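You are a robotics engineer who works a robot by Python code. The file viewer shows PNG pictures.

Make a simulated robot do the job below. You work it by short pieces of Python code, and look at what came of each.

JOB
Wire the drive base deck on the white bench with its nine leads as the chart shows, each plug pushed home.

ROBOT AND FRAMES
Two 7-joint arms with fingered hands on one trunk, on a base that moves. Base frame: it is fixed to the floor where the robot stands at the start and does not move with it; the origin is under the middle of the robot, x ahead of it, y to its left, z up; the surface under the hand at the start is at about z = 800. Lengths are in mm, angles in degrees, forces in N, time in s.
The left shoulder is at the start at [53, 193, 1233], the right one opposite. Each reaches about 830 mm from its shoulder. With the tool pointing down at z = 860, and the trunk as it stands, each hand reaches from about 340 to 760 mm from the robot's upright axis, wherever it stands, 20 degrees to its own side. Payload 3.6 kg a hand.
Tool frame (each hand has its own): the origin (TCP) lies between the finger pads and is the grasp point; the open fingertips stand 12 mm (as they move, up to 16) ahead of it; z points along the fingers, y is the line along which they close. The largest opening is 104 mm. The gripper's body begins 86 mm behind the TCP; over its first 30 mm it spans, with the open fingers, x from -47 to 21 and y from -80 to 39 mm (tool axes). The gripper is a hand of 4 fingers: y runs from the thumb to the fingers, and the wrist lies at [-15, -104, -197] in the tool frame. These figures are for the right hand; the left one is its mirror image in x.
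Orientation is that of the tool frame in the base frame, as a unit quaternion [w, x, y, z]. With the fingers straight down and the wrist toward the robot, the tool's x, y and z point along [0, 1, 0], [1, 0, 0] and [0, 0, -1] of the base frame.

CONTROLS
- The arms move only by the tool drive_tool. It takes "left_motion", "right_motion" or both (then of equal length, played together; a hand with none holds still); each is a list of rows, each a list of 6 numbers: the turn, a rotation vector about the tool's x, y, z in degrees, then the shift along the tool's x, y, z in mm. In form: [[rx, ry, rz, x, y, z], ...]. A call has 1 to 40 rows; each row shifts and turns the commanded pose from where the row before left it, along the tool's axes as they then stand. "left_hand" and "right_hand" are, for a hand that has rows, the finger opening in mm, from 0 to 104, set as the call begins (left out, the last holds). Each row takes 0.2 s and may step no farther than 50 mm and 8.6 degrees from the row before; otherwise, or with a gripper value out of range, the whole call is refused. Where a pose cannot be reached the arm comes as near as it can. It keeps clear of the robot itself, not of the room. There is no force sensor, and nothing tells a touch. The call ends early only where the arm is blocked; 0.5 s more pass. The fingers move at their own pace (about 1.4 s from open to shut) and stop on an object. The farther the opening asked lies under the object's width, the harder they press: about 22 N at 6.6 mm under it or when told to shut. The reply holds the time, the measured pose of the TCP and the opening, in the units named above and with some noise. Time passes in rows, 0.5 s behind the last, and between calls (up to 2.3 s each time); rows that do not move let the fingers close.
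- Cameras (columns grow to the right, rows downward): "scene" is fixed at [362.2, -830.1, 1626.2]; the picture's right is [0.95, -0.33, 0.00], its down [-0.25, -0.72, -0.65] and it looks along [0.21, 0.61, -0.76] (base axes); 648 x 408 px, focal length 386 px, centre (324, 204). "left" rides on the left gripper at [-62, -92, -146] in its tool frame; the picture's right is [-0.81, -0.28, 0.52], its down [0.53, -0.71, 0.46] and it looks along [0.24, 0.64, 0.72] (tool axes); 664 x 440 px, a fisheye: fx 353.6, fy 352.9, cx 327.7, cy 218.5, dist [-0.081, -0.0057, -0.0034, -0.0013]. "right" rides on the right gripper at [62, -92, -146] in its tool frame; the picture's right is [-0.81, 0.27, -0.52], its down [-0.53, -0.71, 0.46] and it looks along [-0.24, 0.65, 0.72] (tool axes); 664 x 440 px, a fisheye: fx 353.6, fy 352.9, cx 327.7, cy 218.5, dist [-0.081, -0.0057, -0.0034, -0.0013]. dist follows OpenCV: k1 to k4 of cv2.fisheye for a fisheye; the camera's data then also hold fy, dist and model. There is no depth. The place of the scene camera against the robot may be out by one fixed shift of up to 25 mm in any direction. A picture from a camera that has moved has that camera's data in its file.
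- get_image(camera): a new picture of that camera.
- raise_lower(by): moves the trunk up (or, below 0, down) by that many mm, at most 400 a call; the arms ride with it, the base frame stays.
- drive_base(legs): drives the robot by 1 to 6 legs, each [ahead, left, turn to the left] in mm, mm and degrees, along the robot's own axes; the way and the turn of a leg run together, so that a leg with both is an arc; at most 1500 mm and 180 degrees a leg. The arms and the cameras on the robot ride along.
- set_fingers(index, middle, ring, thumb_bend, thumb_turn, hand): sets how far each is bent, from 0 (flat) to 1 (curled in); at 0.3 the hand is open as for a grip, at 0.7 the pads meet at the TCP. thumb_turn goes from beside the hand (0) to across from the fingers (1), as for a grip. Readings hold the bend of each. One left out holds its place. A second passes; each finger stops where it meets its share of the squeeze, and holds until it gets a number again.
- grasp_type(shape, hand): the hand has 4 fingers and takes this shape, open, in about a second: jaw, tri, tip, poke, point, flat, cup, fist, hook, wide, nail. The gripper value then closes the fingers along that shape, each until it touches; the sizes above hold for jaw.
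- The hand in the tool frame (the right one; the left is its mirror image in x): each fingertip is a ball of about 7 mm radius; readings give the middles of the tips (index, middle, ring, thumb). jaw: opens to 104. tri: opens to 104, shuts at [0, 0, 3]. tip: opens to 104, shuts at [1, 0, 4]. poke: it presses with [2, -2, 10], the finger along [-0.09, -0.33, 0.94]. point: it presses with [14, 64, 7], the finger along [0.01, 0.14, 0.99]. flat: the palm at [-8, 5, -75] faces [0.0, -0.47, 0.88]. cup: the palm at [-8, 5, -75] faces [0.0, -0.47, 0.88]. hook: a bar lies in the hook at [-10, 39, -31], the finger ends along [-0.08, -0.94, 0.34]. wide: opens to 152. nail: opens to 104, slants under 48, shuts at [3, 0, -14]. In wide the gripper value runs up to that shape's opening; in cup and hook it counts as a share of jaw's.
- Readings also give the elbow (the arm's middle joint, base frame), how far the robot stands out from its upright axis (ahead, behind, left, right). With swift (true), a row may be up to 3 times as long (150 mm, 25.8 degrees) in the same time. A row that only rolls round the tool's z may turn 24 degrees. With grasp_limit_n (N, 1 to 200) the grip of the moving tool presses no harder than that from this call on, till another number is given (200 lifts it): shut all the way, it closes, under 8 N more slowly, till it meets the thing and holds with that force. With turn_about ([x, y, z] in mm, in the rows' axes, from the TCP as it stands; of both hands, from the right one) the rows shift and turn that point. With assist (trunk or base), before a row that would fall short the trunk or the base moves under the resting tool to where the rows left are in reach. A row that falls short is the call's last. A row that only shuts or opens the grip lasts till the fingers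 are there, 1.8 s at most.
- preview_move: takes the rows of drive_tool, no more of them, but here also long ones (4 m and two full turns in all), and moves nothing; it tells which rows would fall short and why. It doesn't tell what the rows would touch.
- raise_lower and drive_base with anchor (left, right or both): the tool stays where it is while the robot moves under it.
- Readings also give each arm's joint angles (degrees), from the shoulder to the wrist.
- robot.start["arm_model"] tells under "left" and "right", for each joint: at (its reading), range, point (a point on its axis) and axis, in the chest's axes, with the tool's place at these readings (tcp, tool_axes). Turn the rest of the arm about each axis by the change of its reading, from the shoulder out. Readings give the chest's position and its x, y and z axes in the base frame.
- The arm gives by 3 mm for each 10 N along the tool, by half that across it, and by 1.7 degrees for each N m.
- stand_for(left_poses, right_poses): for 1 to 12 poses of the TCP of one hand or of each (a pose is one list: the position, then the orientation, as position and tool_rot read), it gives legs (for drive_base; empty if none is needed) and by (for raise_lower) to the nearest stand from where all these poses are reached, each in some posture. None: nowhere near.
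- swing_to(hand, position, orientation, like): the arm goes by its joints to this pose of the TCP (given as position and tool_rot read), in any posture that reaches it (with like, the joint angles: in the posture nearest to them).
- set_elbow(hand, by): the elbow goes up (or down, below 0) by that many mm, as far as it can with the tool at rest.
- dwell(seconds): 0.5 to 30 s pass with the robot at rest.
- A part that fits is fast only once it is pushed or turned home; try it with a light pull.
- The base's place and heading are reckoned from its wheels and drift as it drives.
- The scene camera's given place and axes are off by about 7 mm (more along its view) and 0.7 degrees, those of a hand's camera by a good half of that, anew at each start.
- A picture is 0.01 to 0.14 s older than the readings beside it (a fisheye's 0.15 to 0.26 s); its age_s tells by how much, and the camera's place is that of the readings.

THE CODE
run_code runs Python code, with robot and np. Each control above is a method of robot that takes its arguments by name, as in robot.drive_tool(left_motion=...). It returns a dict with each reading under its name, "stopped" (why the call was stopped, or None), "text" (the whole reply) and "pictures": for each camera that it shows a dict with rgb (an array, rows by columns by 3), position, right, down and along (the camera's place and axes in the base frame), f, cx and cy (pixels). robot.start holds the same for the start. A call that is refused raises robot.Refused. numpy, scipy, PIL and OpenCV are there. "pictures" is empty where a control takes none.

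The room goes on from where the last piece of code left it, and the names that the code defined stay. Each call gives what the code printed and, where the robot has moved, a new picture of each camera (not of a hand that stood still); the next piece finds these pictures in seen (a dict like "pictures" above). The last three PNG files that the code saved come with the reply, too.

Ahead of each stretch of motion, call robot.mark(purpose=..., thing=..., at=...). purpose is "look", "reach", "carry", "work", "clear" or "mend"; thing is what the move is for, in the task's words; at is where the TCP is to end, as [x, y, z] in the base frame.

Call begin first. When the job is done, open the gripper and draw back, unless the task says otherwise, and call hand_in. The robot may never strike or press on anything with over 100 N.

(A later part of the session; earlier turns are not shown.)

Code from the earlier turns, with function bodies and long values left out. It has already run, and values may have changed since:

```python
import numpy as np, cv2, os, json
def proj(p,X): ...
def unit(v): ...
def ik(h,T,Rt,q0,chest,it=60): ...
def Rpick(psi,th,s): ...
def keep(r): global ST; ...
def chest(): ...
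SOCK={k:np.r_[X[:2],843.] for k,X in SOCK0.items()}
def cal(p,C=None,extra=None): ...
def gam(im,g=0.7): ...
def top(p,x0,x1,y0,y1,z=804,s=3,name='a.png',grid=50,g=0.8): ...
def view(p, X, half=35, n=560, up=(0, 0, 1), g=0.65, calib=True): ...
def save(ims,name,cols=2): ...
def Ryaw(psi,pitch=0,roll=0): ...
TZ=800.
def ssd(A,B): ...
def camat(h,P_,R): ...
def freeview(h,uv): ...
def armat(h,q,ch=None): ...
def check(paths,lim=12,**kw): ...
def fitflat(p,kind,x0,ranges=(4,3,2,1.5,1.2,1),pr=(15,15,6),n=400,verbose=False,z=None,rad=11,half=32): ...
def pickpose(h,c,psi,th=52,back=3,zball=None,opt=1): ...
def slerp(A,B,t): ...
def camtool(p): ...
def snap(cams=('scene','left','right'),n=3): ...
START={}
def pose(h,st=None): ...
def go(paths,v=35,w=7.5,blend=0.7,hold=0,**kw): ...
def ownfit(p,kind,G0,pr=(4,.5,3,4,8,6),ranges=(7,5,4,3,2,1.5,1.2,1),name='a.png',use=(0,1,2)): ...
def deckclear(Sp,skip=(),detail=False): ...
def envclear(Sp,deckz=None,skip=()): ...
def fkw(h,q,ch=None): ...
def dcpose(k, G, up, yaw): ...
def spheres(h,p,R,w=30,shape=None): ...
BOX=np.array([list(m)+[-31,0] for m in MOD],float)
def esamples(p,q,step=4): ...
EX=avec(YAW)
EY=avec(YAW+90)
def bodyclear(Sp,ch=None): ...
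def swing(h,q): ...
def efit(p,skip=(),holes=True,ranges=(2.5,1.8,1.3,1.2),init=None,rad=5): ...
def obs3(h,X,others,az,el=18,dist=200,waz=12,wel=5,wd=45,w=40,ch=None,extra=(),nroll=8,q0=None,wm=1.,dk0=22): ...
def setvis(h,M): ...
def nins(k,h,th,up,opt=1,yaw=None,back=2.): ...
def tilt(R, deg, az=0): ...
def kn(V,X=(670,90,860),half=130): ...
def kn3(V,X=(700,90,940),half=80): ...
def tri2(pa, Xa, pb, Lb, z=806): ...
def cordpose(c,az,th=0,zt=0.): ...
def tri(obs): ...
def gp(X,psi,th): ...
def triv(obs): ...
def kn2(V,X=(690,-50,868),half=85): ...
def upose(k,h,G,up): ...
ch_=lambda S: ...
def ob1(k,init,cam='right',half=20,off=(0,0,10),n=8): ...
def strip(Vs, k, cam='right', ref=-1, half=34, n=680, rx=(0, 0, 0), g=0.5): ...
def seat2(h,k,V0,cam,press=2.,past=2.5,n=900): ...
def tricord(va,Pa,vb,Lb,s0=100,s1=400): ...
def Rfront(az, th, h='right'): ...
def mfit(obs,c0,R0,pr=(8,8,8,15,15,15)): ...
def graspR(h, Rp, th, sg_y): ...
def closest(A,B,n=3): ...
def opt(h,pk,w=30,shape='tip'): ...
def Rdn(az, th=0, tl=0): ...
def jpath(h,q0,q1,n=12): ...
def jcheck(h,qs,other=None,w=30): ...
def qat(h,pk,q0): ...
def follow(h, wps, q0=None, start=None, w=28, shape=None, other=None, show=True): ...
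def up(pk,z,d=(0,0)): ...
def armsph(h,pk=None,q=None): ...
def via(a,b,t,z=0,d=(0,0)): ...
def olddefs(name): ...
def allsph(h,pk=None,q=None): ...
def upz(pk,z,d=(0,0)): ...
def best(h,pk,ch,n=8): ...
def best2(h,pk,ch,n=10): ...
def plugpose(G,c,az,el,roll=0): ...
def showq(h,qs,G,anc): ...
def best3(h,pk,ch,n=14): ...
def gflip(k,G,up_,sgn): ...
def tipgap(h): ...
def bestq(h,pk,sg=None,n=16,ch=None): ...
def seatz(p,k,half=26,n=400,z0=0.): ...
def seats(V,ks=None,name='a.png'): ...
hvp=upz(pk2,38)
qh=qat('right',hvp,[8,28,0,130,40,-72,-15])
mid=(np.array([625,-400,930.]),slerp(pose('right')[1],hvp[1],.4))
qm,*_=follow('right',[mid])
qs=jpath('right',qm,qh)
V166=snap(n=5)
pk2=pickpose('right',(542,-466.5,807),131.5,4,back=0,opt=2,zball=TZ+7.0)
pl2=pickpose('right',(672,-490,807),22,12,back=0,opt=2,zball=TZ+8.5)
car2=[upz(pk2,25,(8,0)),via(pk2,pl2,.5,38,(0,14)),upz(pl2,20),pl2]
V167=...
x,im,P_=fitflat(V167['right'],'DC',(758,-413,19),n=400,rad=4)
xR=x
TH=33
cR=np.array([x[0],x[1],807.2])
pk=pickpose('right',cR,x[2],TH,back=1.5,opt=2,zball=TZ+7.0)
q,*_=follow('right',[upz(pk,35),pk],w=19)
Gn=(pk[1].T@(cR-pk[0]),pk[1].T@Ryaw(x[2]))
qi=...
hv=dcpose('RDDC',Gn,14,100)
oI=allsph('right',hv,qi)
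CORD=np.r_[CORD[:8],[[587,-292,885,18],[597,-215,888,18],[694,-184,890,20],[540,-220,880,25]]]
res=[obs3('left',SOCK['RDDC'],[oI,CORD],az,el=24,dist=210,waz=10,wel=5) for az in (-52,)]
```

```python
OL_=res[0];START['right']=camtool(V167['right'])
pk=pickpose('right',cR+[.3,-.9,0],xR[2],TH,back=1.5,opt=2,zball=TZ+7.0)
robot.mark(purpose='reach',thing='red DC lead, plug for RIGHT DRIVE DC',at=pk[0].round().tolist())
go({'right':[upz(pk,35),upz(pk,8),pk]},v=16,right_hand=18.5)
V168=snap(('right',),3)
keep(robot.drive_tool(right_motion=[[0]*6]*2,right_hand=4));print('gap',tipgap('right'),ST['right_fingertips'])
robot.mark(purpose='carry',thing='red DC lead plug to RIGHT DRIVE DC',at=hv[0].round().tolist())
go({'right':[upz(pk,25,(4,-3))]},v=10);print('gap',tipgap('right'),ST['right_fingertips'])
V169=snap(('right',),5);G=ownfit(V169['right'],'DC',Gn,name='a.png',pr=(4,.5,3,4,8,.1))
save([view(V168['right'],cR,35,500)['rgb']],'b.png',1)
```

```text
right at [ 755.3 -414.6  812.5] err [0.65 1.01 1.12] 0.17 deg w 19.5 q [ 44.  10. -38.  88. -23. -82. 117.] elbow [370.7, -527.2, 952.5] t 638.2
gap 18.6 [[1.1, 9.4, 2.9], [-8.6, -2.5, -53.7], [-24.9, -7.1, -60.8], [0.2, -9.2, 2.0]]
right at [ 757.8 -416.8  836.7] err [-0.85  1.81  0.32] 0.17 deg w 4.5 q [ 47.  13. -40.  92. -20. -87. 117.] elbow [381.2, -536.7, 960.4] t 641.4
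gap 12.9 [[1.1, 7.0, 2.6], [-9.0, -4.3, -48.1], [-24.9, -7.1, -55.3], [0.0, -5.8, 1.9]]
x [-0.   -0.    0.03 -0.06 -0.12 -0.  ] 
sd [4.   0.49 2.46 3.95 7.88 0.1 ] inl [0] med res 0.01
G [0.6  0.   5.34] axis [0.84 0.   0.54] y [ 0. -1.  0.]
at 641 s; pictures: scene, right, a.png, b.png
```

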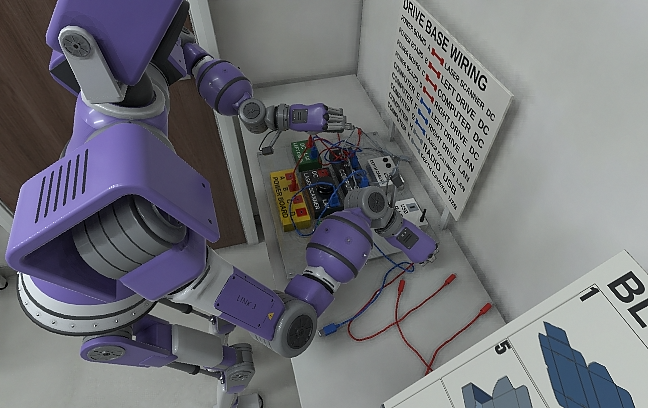

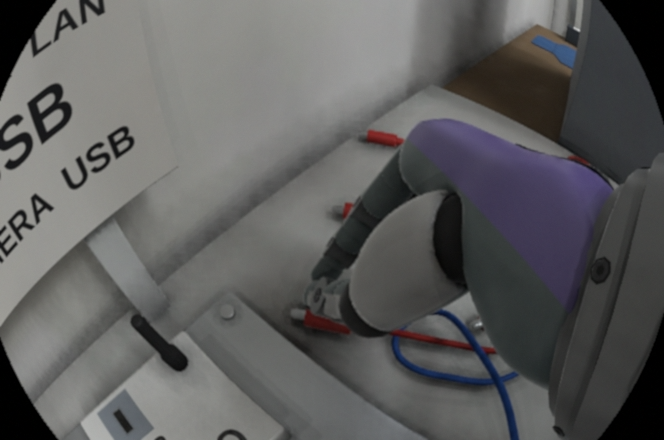

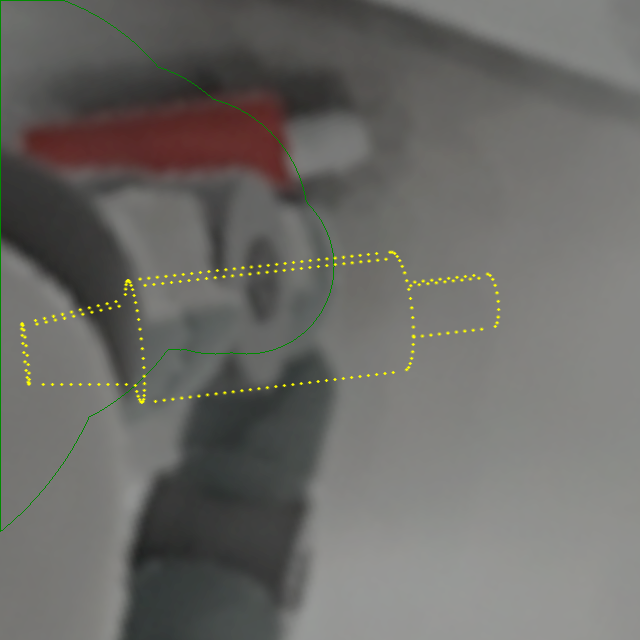

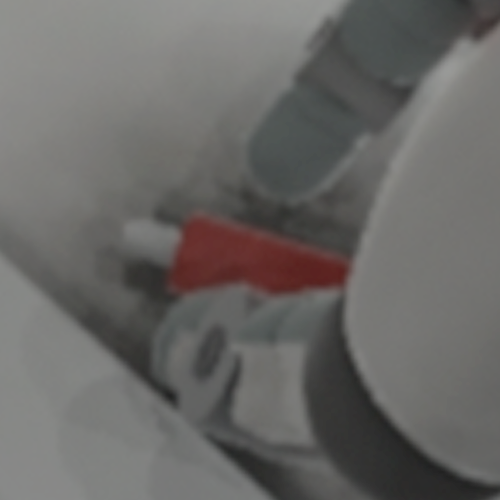

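```python
ims=[]
for V in (V167,V168,V169):
    x,im,P_=fitflat(V['right'],'DC',xR,n=400,rad=3);p=cal(V['right']);d=P_-p['position'];print(x.round(1),'cam',p['position'].round(1),'dir',unit(d).round(2),'camtool',camtool(V['right'])[0].round(1),V['right']['st']['right_position']);ims.append(im)
save(ims,'a.png',3)
P_,R_=pose('right',V168['right']['st']);f=np.array(V168['right']['st']['right_fingertips']);print((P_+f@R_.T)[[0,3]])
```

```text
[ 757.5 -413.5   20.9] cam [ 689.3 -387.6 1036.2] dir [ 0.28 -0.11 -0.95] camtool [ 697.1 -480.2  886.2] [697.5, -479.9, 886.5]
[ 752.6 -411.8   20.8] cam [ 697.3 -342.6  962.5] dir [ 0.31 -0.39 -0.87] camtool [ 755.3 -415.5  812.5] [755.3, -414.6, 812.5]
[ 754.2 -413.6   23.7] cam [ 700.5 -344.9  987.5] dir [ 0.27 -0.34 -0.9 ] camtool [ 758.3 -417.9  837.6] [757.8, -416.8, 836.7]
[[ 763.57 -428.89  809.57]
 [ 751.47 -398.51  810.43]]
at 641 s; pictures: a.png
```

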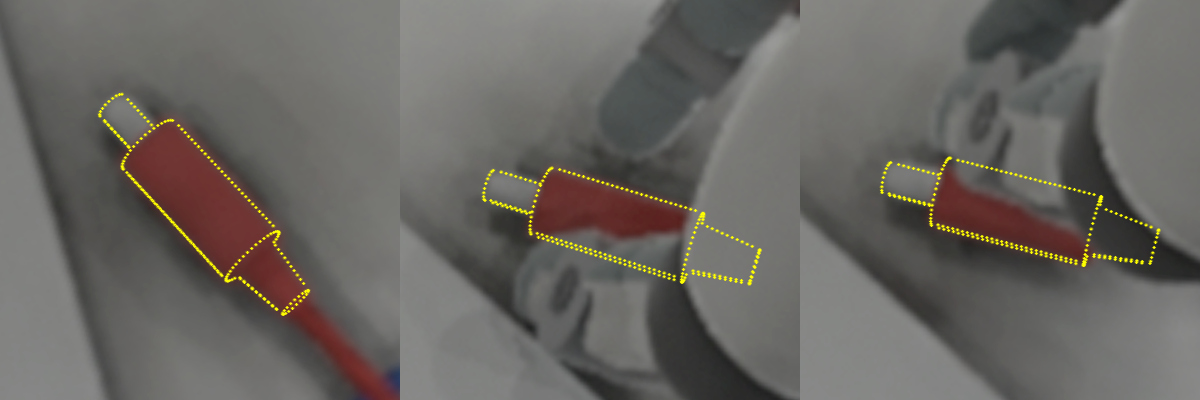

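```python
for V in (V167,V168,V169): efit(V['right'],(),True)
p=cal(V169['right'],extra=V169['right']['pnp']);q=cal(V168['right'],extra=V168['right']['pnp'])
ims=[]
for pp in (q,p):
    v=view(pp,np.array([775,-365,815.]),75,800,calib=False);im=v['rgb'].copy()
    m=esamples(V169['right'],v) if 0 else None
    for b in BOX[:7]:
        C_=[SOCK['E']+u*EX+w*EY+[0,0,z] for z in (b[4],b[5]) for u,w in ((b[0],b[2]),(b[1],b[2]),(b[1],b[3]),(b[0],b[3]))]
        for i,j in ((0,1),(1,2),(2,3),(3,0),(4,5),(5,6),(6,7),(7,4),(0,4),(1,5),(2,6),(3,7)):
            X=np.linspace(C_[i],C_[j],30)
            if ((X-v['position'])@v['along']).min()>20:
                for u in proj(v,X): cv2.circle(im,(int(u[0]),int(u[1])),1,(0,255,255),-1)
    ims.append(im)
save(ims,'a.png')
```

```text
right 0 82 med 0.17 [-1.17  1.    0.04  0.13  2.47  0.18] sd [1.45 1.21 1.17]
right 1 128 med 0.15 [-0.03 -0.04  0.1  -1.48 -0.44  5.72] sd [0.38 0.41 0.38]
right 0 96 med 0.12 [ 0.03 -0.01 -0.07 -0.63 -1.29 -0.33] sd [0.52 0.51 0.44]
at 641 s; pictures: a.png
```

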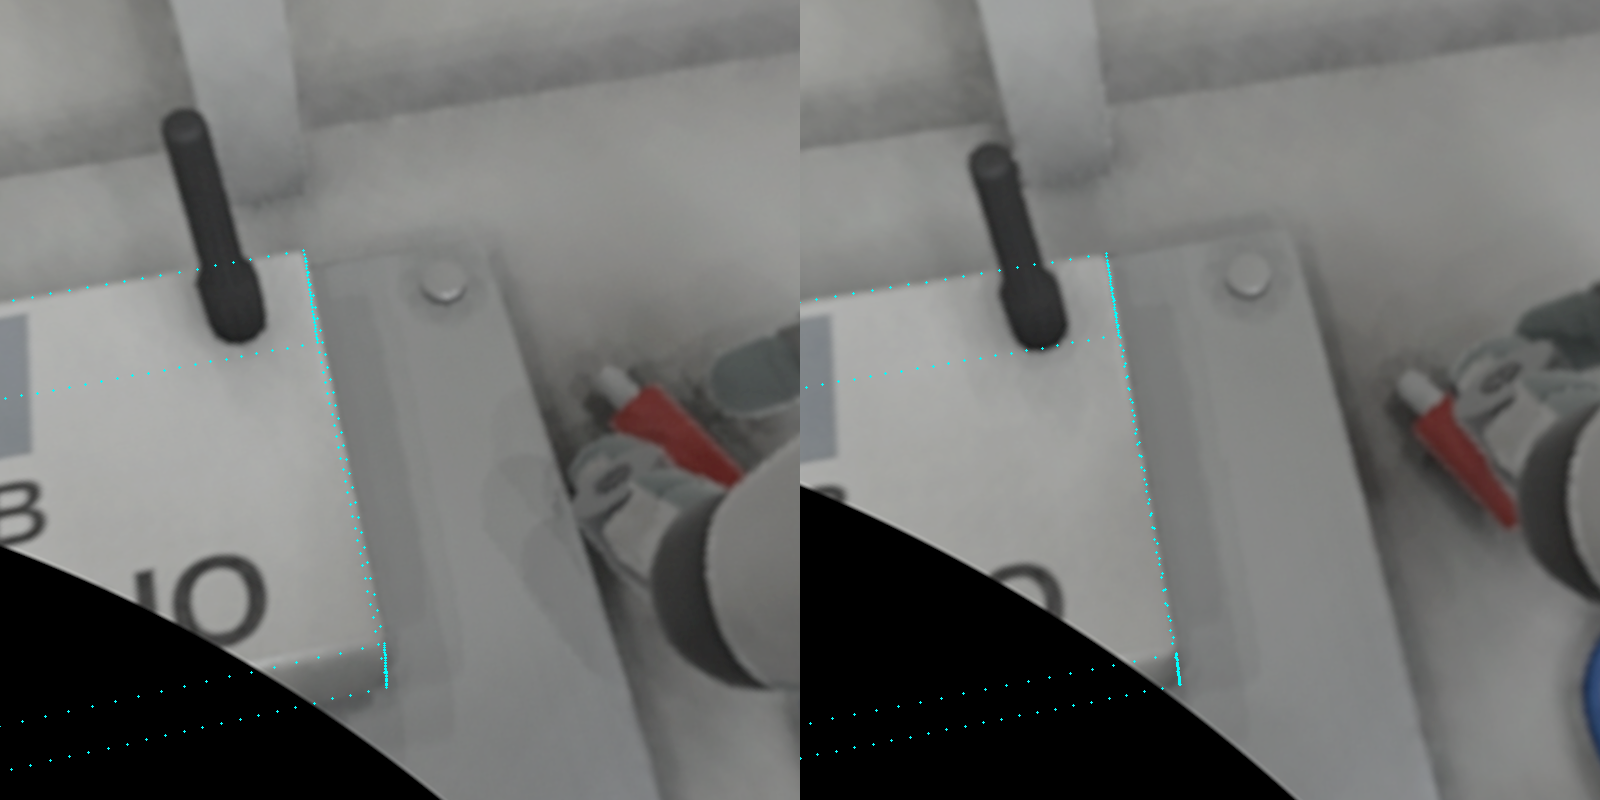

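```python
robot.mark(purpose='mend',thing='red DC lead plug, missed pinch',at=pk[0].round().tolist())
START['right']=camtool(V169['right'])
cR=np.array([754.6,-414.2,807.2]);pk=pickpose('right',cR+[.5,-1.3,0],23,28,back=1.,opt=2,zball=TZ+4.8)
keep(robot.drive_tool(right_motion=[[0]*6],right_hand=18.5))
go({'right':[upz(pk,9),pk]},v=10,hold=1)
P_,R_=pose('right',ST);f=np.array(ST['right_fingertips']);print((P_+f@R_.T)[[0,3]])
V168=snap(('right',),3)
keep(robot.drive_tool(right_motion=[[0]*6]*2,right_hand=0,grasp_limit_n=9));print('gap',tipgap('right'),ST['right_fingertips'],ST['right_position'])
V169=snap(('right',),3)
save([view(V['right'],cR,35,500)['rgb'] for V in (V168,V169)],'b.png',2)
```

```text
right at [ 751.8 -416.   811.9] err [-0.87  0.53  2.56] 0.39 deg w 20.5 q [ 47.  12. -40.  88. -18. -86. 113.] elbow [380.3, -534.1, 956.4] t 643.7
[[ 760.12 -429.5   808.75]
 [ 745.55 -399.62  809.54]]
gap 23.3 [[0.2, 10.6, 3.5], [-8.3, -4.0, -46.7], [-25.4, -6.8, -54.6], [1.0, -12.7, 4.5]] [752.0, -415.9, 812.2]
at 645 s; pictures: scene, right, b.png
```

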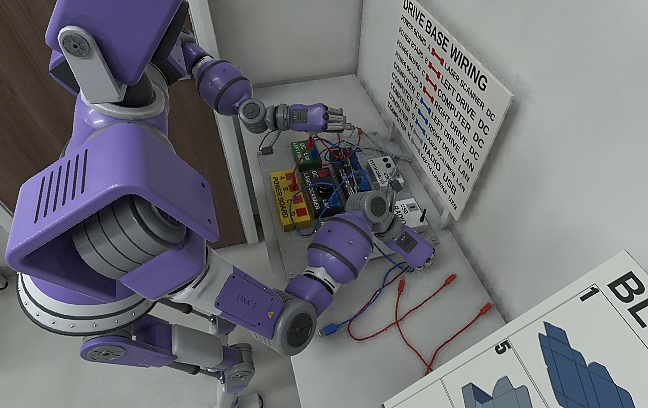

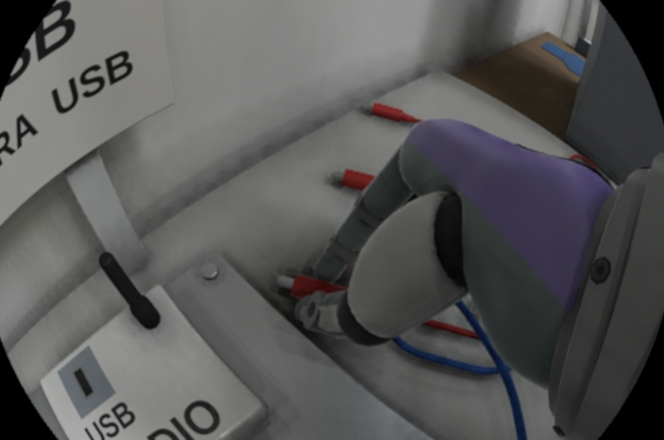

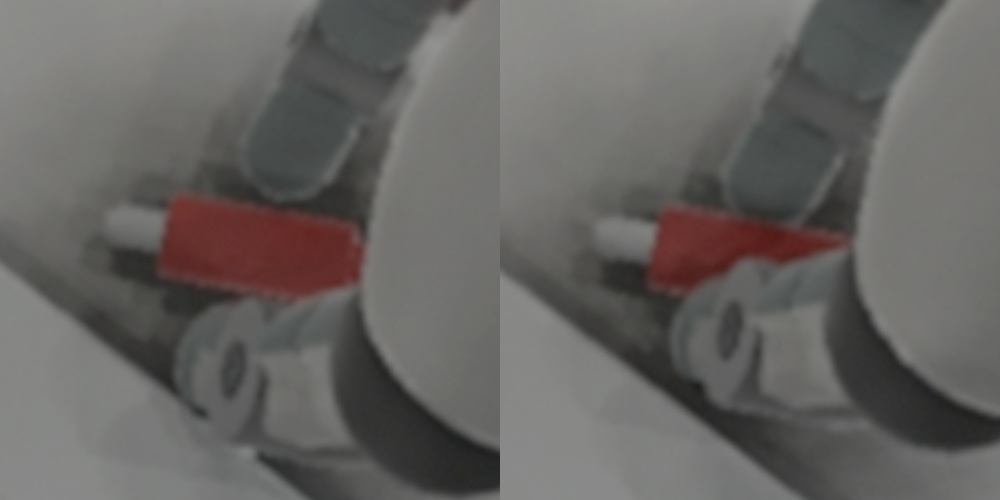

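```python
Gn=(pk[1].T@(cR-pk[0])+pk[1].T@[0,0,-2.5],pk[1].T@Ryaw(23))
robot.mark(purpose='carry',thing='red DC lead plug to RIGHT DRIVE DC',at=hv[0].round().tolist())
go({'right':[upz(pk,27,(4,-3))]},v=10);print('gap',tipgap('right'),ST['right_fingertips'])
V169=snap(('right',),4);G=ownfit(V169['right'],'DC',Gn,name='a.png',pr=(4,.5,3,4,8,.1))
hv=dcpose('RDDC',G,14,92)
car=[upz(pose('right'),25,(3,0)),plugpose(G,(715,-415,900),85,-20),plugpose(G,(640,-375,915),150,-60),upz(hv,22,(10,-5)),hv]
follow('right',car,w=10);print(check({'right':car,'left':[OL_[2]]}))
```

```text
right at [ 757.  -419.7  838.1] err [ 0.33 -0.17  1.76] 0.23 deg w 7.7 q [ 49.  13. -40.  91. -16. -89. 112.] elbow [388.2, -542.2, 965.8] t 646.1
gap 21.0 [[1.0, 9.8, 3.8], [-7.9, -3.1, -56.2], [-25.3, -6.6, -64.5], [0.2, -11.2, 2.6]]
x [-0.06  0.23 -1.71  2.02  0.8  -0.  ] 
sd [0.22 0.42 0.74 1.6  2.83 0.1 ] inl [48] med res 0.24
G [-0.66 -1.62  6.84] axis [ 0.88 -0.04  0.48] y [-0.03 -1.   -0.02]
n 28 err 0.3 margin 11 {'poster': -23, 'bench': 27, 'deck': 19} body 152 other 999 q [ 48  52 -77 129 -26 -34  -1] elbow [ 328. -717. 1040.]
left max err 0.1 q end [  51.   57.  -75.  129.  125.   44. -122.] elbow [ 334.  143. 1062.] wrist [ 440. -118.  997.]
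  clear {'left': 172, 'door': 53, 'back': 211, 'chart': 168, 'poster': 482, 'bench': 102, 'deck': 44} q6 max 44 worst elbow y 188
right max err 0.3 q end [ 48.  52. -77. 129. -26. -34.  -1.] elbow [ 328. -717. 1040.] wrist [ 416. -448.  982.]
  clear {'left': 709, 'door': 614, 'back': 102, 'chart': 74, 'poster': -23, 'bench': 27, 'deck': 20} q6 max 92 worst elbow y -725
rows 28 between arms 59
NOT OK: every row is in reach
False
at 646 s; pictures: scene, right, a.png
```

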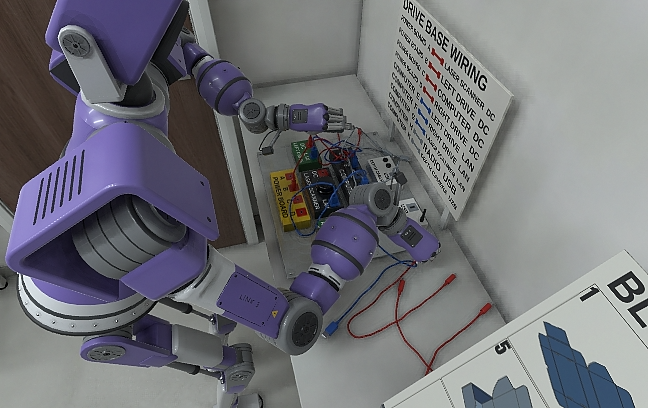

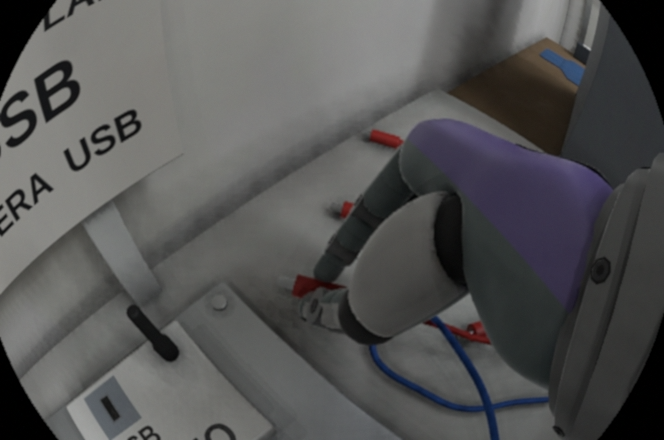

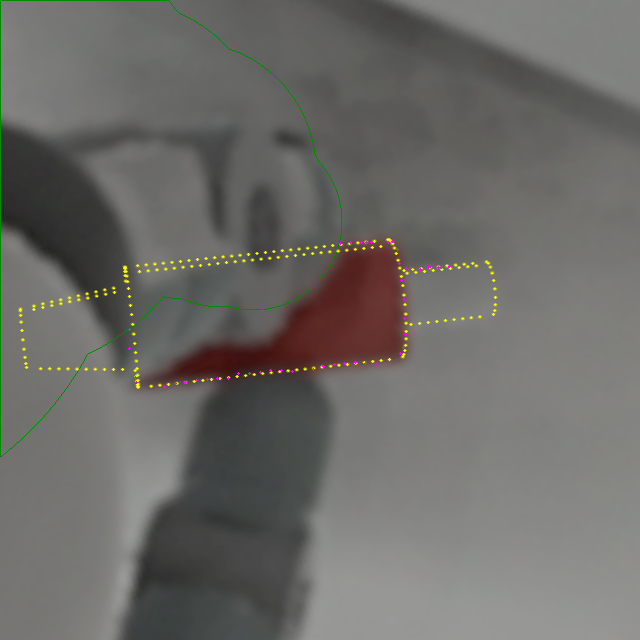

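```python
p1=upz(pose('right'),40,(-8,0));q1=qat('right',p1,ST['right_joint angles'])
hv=dcpose('RDDC',G,14,88);h2=upz(hv,30,(15,-10))
for q0 in ([20,30,-45,130,-45,-45,5],[10,25,-30,130,-60,-40,20]):
    q2=qat('right',h2,q0);qs=jpath('right',q1,q2,8);jcheck('right',qs,allsph('left',OL_[2]),10);print(min(bodyclear(armat('right',q_)[:7],chest()) for q_ in qs))
showq('right',qs,G,(700,-435,810))
```

```text
q [ 50.  14. -39.  98. -15. -96. 109.] err 0.0 elbow [ 396. -544.  968.]
q [ 38.  50. -60. 133. -12. -38. -17.] err 0.1 elbow [ 303. -709. 1019.]
tcp [[749, -420, 876], [733, -408, 878], [700, -394, 880], [655, -373, 888], [593, -343, 908]]
{'left': 706, 'door': 622, 'back': 111, 'chart': 77, 'poster': 37, 'bench': 61, 'deck': 31} other 43
157.1344419815848
q [ 37.  49. -60. 133. -11. -38. -18.] err 0.0 elbow [ 301. -708. 1017.]
tcp [[749, -420, 876], [732, -408, 877], [699, -394, 879], [654, -373, 887], [593, -343, 908]]
{'left': 707, 'door': 622, 'back': 112, 'chart': 78, 'poster': 39, 'bench': 60, 'deck': 31} other 43
156.58952063834943
   [ 749. -420.  876.] axis az 25 el -1 anchor in tool [-76.  -5.  35.] 84.0
   [ 743. -414.  877.] axis az 42 el -7 anchor in tool [-66. -23.  42.] 82.0
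   [ 732. -408.  877.] axis az 59 el -16 anchor in tool [-51. -33.  50.] 79.0
   [ 717. -402.  877.] axis az 73 el -27 anchor in tool [-36. -36.  58.] 77.0
   [ 699. -394.  879.] axis az 87 el -39 anchor in tool [-25. -35.  67.] 80.0
   [ 678. -385.  882.] axis az 100 el -52 anchor in tool [-19. -36.  80.] 90.0
   [ 654. -373.  887.] axis az 112 el -65 anchor in tool [-12. -45.  99.] 109.0
   [ 626. -359.  896.] axis az 125 el -78 anchor in tool [  1. -64. 121.] 136.0
   [ 593. -343.  908.] axis az 207 el -90 anchor in tool [ 30. -91. 142.] 171.0
at 646 s; pictures: none, as the robot has not moved
```

```python
p1=upz(pose('right'),55,(-8,0));go({'right':[p1],'left':[upz(OL_[2],10,(0,15))]},v=20)
h2=upz(hv,35,(15,-10));q2=qat('right',h2,q2);swing('right',q2);print(tipgap('right'))
V170=snap(n=4);G=ownfit(V170['right'],'DC',G,name='a.png',pr=(4,.5,3,4,8,.1));print(ST['right_fingertips'])
```

```text
right at [ 748.7 -419.8  891.9] err [ 0.03 -0.27  0.56] 0.23 deg w 6.3 q [ 51.  14. -39. 100. -14. -98. 108.] elbow [404.0, -545.2, 970.8] t 648.1
left at [ 639.1 -197.4  964.6] err [ 0.17 -1.84  2.  ] 0.05 deg w 30.0 q [  50.   60.  -73.  131.  126.   42. -121.] elbow [326.2, 156.4, 1075.2] t 648.1
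q [ 37.  50. -60. 134. -10. -39. -18.] err 0.1 elbow [ 303. -709. 1019.]
stopped None q [ 37.  49. -59. 134. -10. -38. -19.] pos [591.8, -342.2, 912.4] elbow [303.0, -707.6, 1017.7] t 651.3
10.2
x [ 0.59  0.01  0.88  1.89  3.18 -0.  ] 
sd [0.28 0.48 1.17 1.91 2.86 0.1 ] inl [12] med res 0.16
G [ 0.28 -1.66  6.35] axis [ 0.85 -0.07  0.53] y [-0.06 -1.   -0.03]
[[1.5, 1.9, 3.9], [-7.9, -3.7, -52.5], [-24.6, -6.3, -60.5], [-0.2, -8.1, 3.3]]
at 655 s; pictures: scene, right, left, a.png
```

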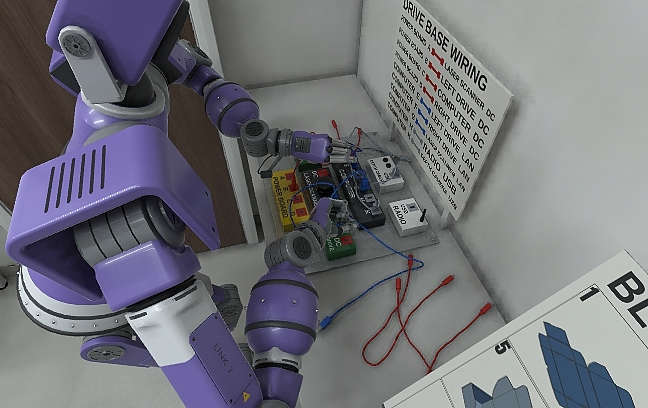

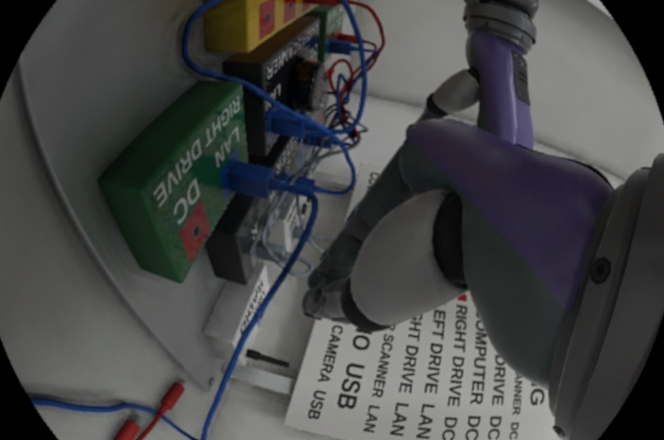

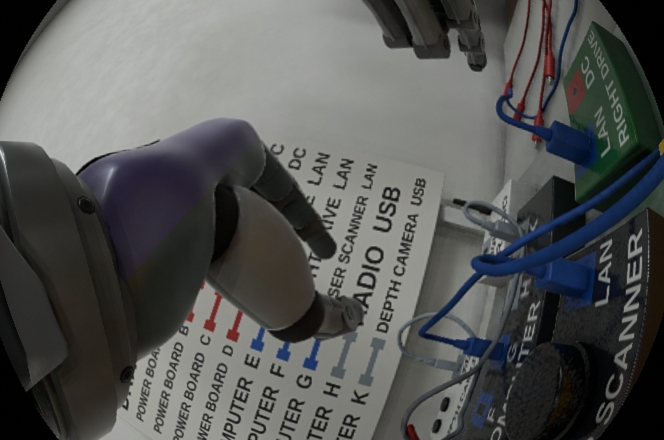

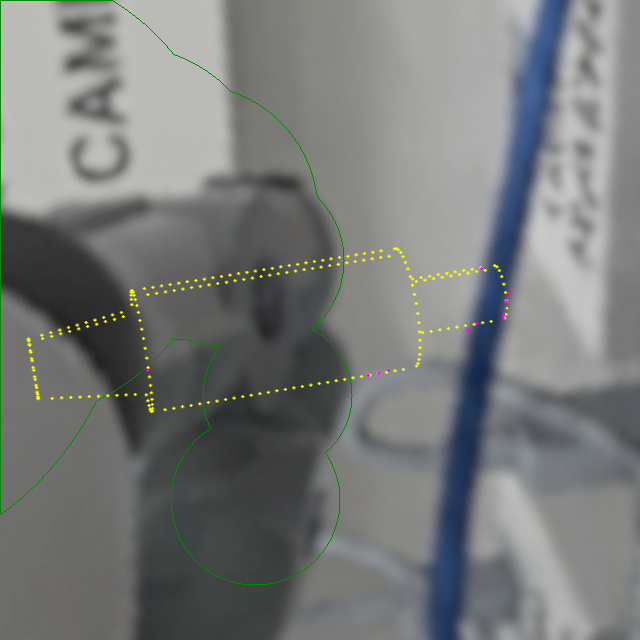

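```python
V=snap(('scene',),10);im=top(V['scene'],420,850,-700,-330,z=806,s=3.2,name='a.png')
save([view(V170['right'],np.array([690,-440,810.]),80,800)['rgb'],view(V170['left'],np.array([690,-440,810.]),80,800)['rgb']],'b.png')
```

```text
at 660 s; pictures: a.png, b.png
```

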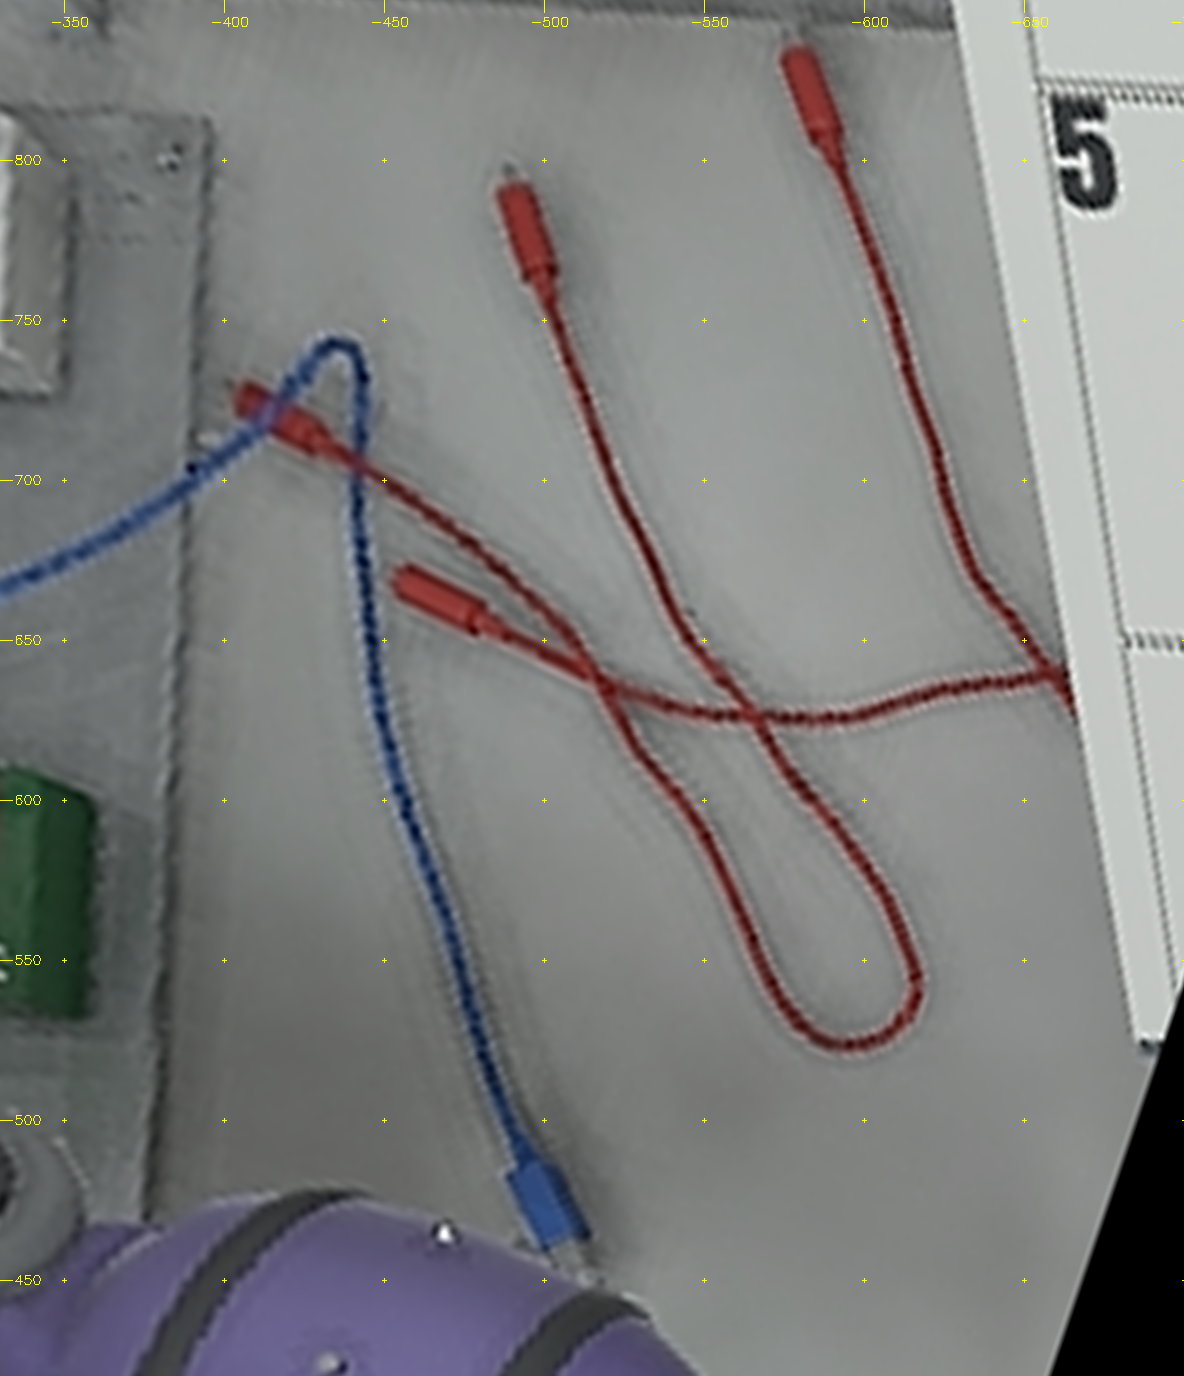

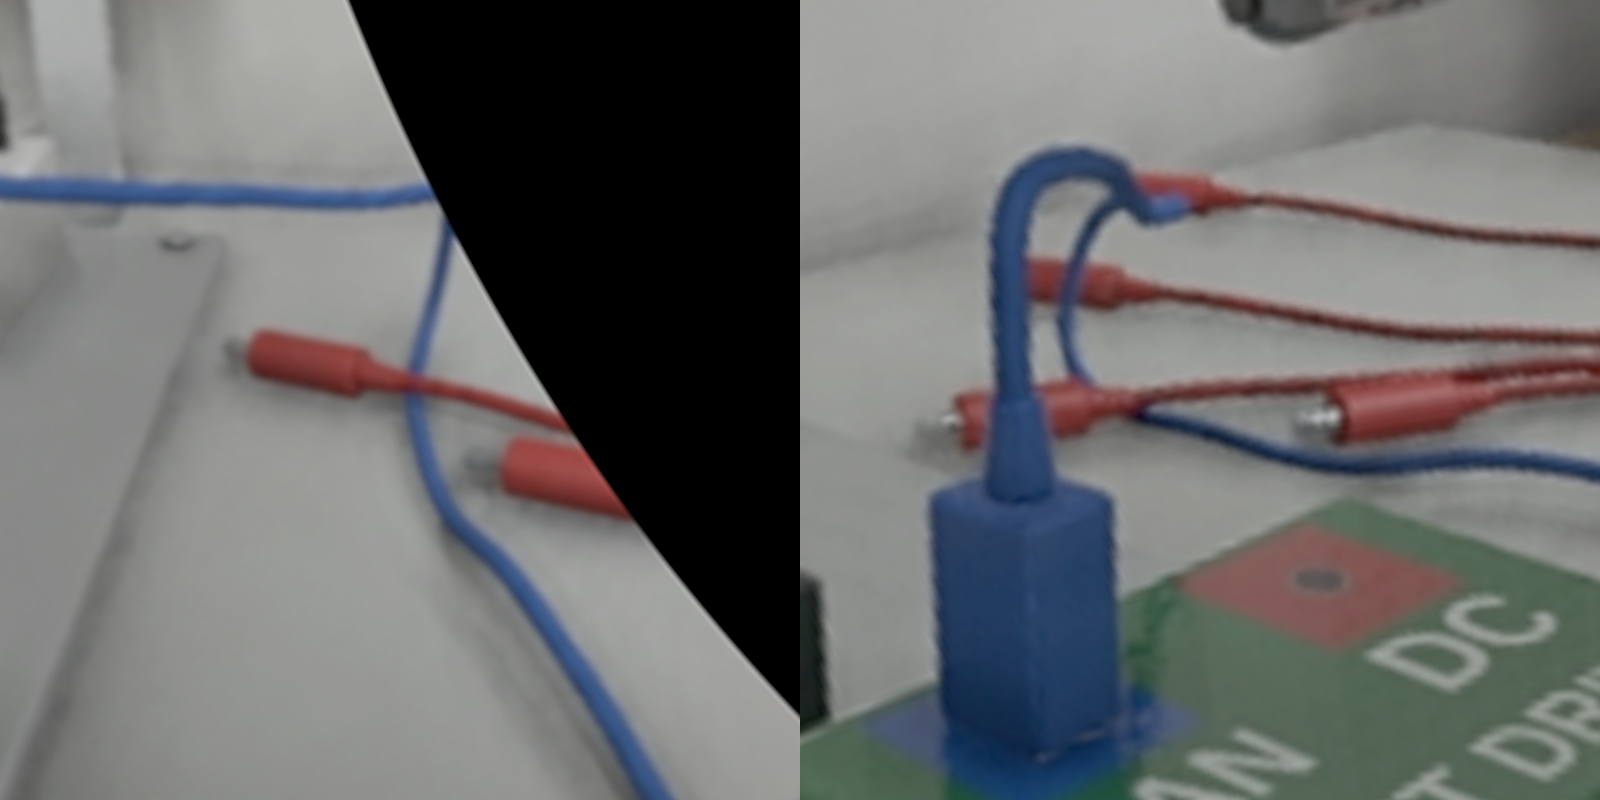

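```python
x,im,P_=fitflat(V['scene'],'LAN',(474,-501,205),n=400,rad=6);print(x);xB=x;save([im],'a.png',1)
def Rpin(az,th): return Rpick(az,th,1)
pin=(np.array([588,-549,TZ+11.5]),Rpick(28,20,1));print(best3('right',pin,chest()))
qp=bestq('right',upz(pin,40),-1)[0];print(qp.round());jcheck('right',jpath('right',ST['right_joint angles'],qp),w=5)
oR=allsph('right',pin,qp)
TH=43;cB=np.array([x[0],x[1],807.3]);pk=pickpose('left',cB,x[2],TH,back=2.5,opt=2);hvp=upz(pk,40)
qh=qat('left',hvp,[70,-5,-83,70,87,-41,6]);jcheck('left',jpath('left',ST['left_joint angles'],qh),oR)
Gn=(pk[1].T@(cB-pk[0]),pk[1].T@Ryaw(x[2]));hv=gflip('F',Gn,14,1)
car=[upz(pk,45),plugpose(Gn,(560,-400,900),225,-25),plugpose(Gn,(660,-260,955),255,-65),upz(hv,55,(0,-10)),hv,upz(hv,-26)]
qi,*_=follow('left',car,qh,pk,w=14,other=oR);print(deckclear(spheres('left',*upz(hv,-26),14,'tip'),(),True),camat('left',*upz(hv,-26))['position'])
oI=allsph('left',hv,qi)
res=[obs3('right',SOCK['F'],[oI,CORD],az,el=28,dist=230,waz=12,wel=6,q0=q0,wm=.3) for az,q0 in ((125,qp),)]
```

```text
[ 474.04 -502.55  207.95]
s-6 m15 c-6 [32, 32, 0, 92, 75, -100, -116] e[302, -655, 973] / s2 m2 c16 [33, 20, 13, 92, -119, 113, 59] e[314, -598, 948]
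[  33.   31.    4.   97.   75. -106. -111.]
tcp [[591, -343, 913], [640, -410, 887], [660, -472, 864], [656, -518, 845], [638, -544, 834], [613, -551, 836], [588, -549, 853]]
{'left': 735, 'door': 654, 'back': 198, 'chart': 167, 'poster': -5, 'bench': 16, 'deck': 43} other 82
q [ 71.  12. -84.  89.  85. -41.  12.] err 0.3 elbow [ 469.  -67. 1024.]
tcp [[637, -196, 963], [627, -282, 952], [601, -358, 939], [564, -418, 921], [527, -460, 898], [497, -486, 874], [478, -500, 852]]
{'left': 212, 'door': 84, 'back': 232, 'chart': 190, 'poster': 203, 'bench': 38, 'deck': 19} other 2
n 21 err 0.0 margin 7 {'bench': 3, 'deck': -2} body 162 other 1 q [  92   21 -107   95   21 -102   65] elbow [ 514.  -16. 1118.]
(-2, 'G', 9) [ 595.25 -287.64  910.84]
J 6.2 az/el/d 105 29 300 uv [169.  78.] tcp [ 779. -213. 1016.] cam [ 763. -393.  985.] q [  66.   -3.   -9.   61.   83.  -86. -158.] elbow [ 469. -469. 1025.] env 31 deck 92 other 33 body 157 turn 63
J 6.9 az/el/d 99 29 285 uv [124. 127.] tcp [ 781. -212. 1000.] cam [ 734. -387.  975.] q [  65.   -4.   -6.   60.   81.  -83. -138.] elbow [ 465. -461. 1021.] env 33 deck 89 other 34 body 151 turn 49
J 5.4 az/el/d 104 28 285 uv [137.  75.] tcp [ 777. -209. 1020.] cam [ 757. -385.  972.] q [  65.   -4.   -5.   59.   86.  -86. -157.] elbow [ 465. -462. 1021.] env 33 deck 76 other 34 body 152 turn 64
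at 660 s; pictures: a.png
```

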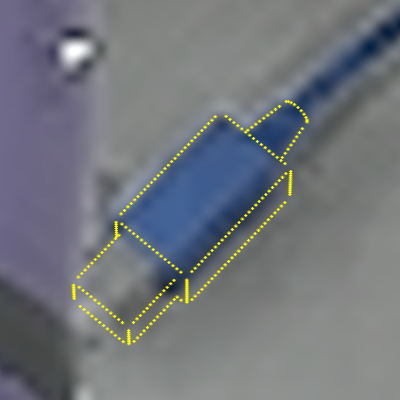

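```python
OR_=res[0];qL=[ik('left',*pp,qh,chest(),40)[0] for pp in (pk,car[1])]
oLs=np.vstack([np.r_[spheres('left',*pp,20),armat('left',q_)] for pp,q_ in zip((pk,car[1]),qL)]+[np.r_[spheres('left',*fkw('left',q_),20),armat('left',q_)] for q_ in jpath('left',ST['left_joint angles'],qh,4)[1:]])
for qq in ([48,22,-8,80,86,-80,-150],[45,25,-10,90,80,-70,-140],[40,28,-12,95,60,-60,-110],[35,30,-12,105,50,-55,-90],[50,20,0,75,86,-86,-157]):
    qq=np.array(qq,float);S=np.r_[spheres('right',*fkw('right',qq),10),armat('right',qq)];print(qq,fkw('right',qq)[0].round(),{k:v for k,v in envclear(S).items() if v<70},round(ssd(S,oLs)))
```

```text
[  48.   22.   -8.   80.   86.  -80. -150.] [ 748. -417.  911.] {'poster': 50, 'deck': 66} 42
[  45.   25.  -10.   90.   80.  -70. -140.] [ 759. -427.  928.] {'chart': 67, 'poster': 50} 42
[  40.   28.  -12.   95.   60.  -60. -110.] [ 761. -487.  879.] {'poster': 54, 'bench': 64} 47
[ 35.  30. -12. 105.  50. -55. -90.] [ 746. -492.  897.] {'poster': 57} 47
[  50.   20.    0.   75.   86.  -86. -157.] [ 762. -447.  928.] {'poster': 40} 56
at 660 s; pictures: none, as the robot has not moved
```

```python
qw=np.array([44,24,-8,97,72,-68,-125.]);qs=jpath('right',ST['right_joint angles'],qw);jcheck('right',qs,w=5)
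S=np.vstack([np.r_[spheres('right',*fkw('right',q_),5),armat('right',q_)] for q_ in qs[1:]]);e=envclear(S)
if min(e['poster'],e['deck'],e['chart'])>20:
    robot.mark(purpose='look',thing='socket F (make room for the left hand)',at=fkw('right',qw)[0].round().tolist())
    swing('right',qw)
    ap=[via(pose('left'),hvp,.5,55,(10,0)),hvp];follow('left',ap,other=allsph('right'))
    if check({'left':ap}):
        robot.mark(purpose='reach',thing='first blue LAN lead, plug for F',at=pk[0].round().tolist())
        go({'left':ap},left_hand=25)
        V171=snap(n=5);ims=[]
        for c in ('left','scene'):
            x,im,P_=fitflat(V171[c],'LAN',xB,n=400,rad=0);print(c,x.round(1));ims.append(im)
        save(ims,'a.png',3)
```

```text
tcp [[591, -343, 913], [644, -375, 907], [685, -403, 905], [715, -423, 906], [737, -434, 912], [752, -436, 926], [763, -433, 951]]
{'left': 722, 'door': 640, 'back': 97, 'chart': 66, 'poster': 43, 'bench': 88, 'deck': 37} other 82
stopped None q [  44.   25.   -9.   97.   73.  -67. -124.] pos [763.8, -432.3, 951.2] elbow [364.5, -612.8, 975.3] t 663.1
n 16 err 8.8 margin 2 {'bench': 38, 'deck': 53} body 132 other 57 q [ 101    4 -124   89  157  -10  -29] elbow [ 538. -105. 1154.]
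left max err 8.8 q end [ 101.    4. -124.   89.  157.  -10.  -29.] elbow [ 538. -105. 1154.] wrist [ 558. -340.  986.]
  clear {'left': 201, 'door': 71, 'back': 230, 'chart': 188, 'poster': 203, 'bench': 38, 'deck': 53} q6 max 56 worst elbow y 158
rows 16 between arms 57
NOT OK: left hand would fall short: row 7, 8 (row 7: joint 3, 5 at its end (1 is at the shoulder); short by 8.0 mm and 2.0 degrees; another posture of the arm reaches the last pose; with assist the robot looks for a place from which the rows are in reach)
at 664 s; pictures: scene, right
```

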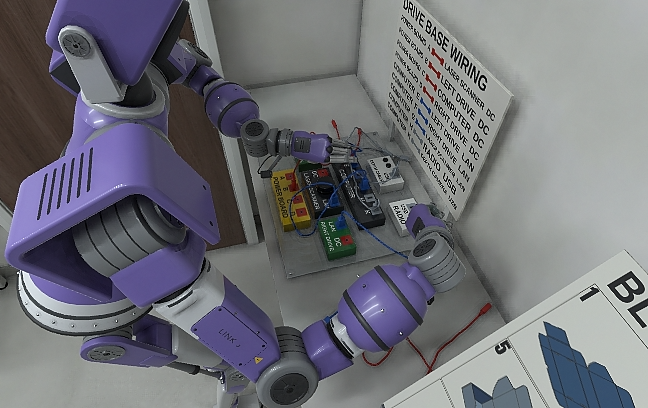

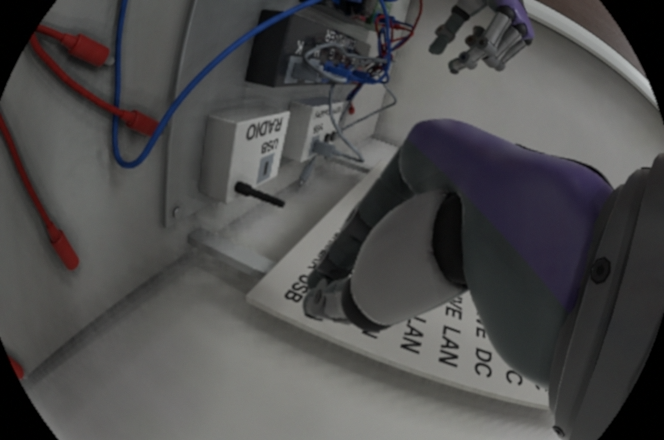

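```python
import inspect
V=snap(n=3)
top(V['scene'],380,900,-740,260,z=808,s=1.8,name='a.png')
save([gam(V['left']['rgb'],.7),gam(V['right']['rgb'],.7)],'b.png')
print(START.keys(), ST['left_joint angles'],ST['right_joint angles'],ST['left_position'],ST['right_position'])
```

```text
dict_keys(['left']) [50.4, 60.3, -73.3, 131.0, 125.5, 42.4, -120.9] [44.2, 25.2, -9.2, 97.0, 72.9, -67.0, -124.4] [639.3, -197.0, 964.6] [763.8, -432.3, 951.2]
at 669 s; pictures: a.png, b.png
```

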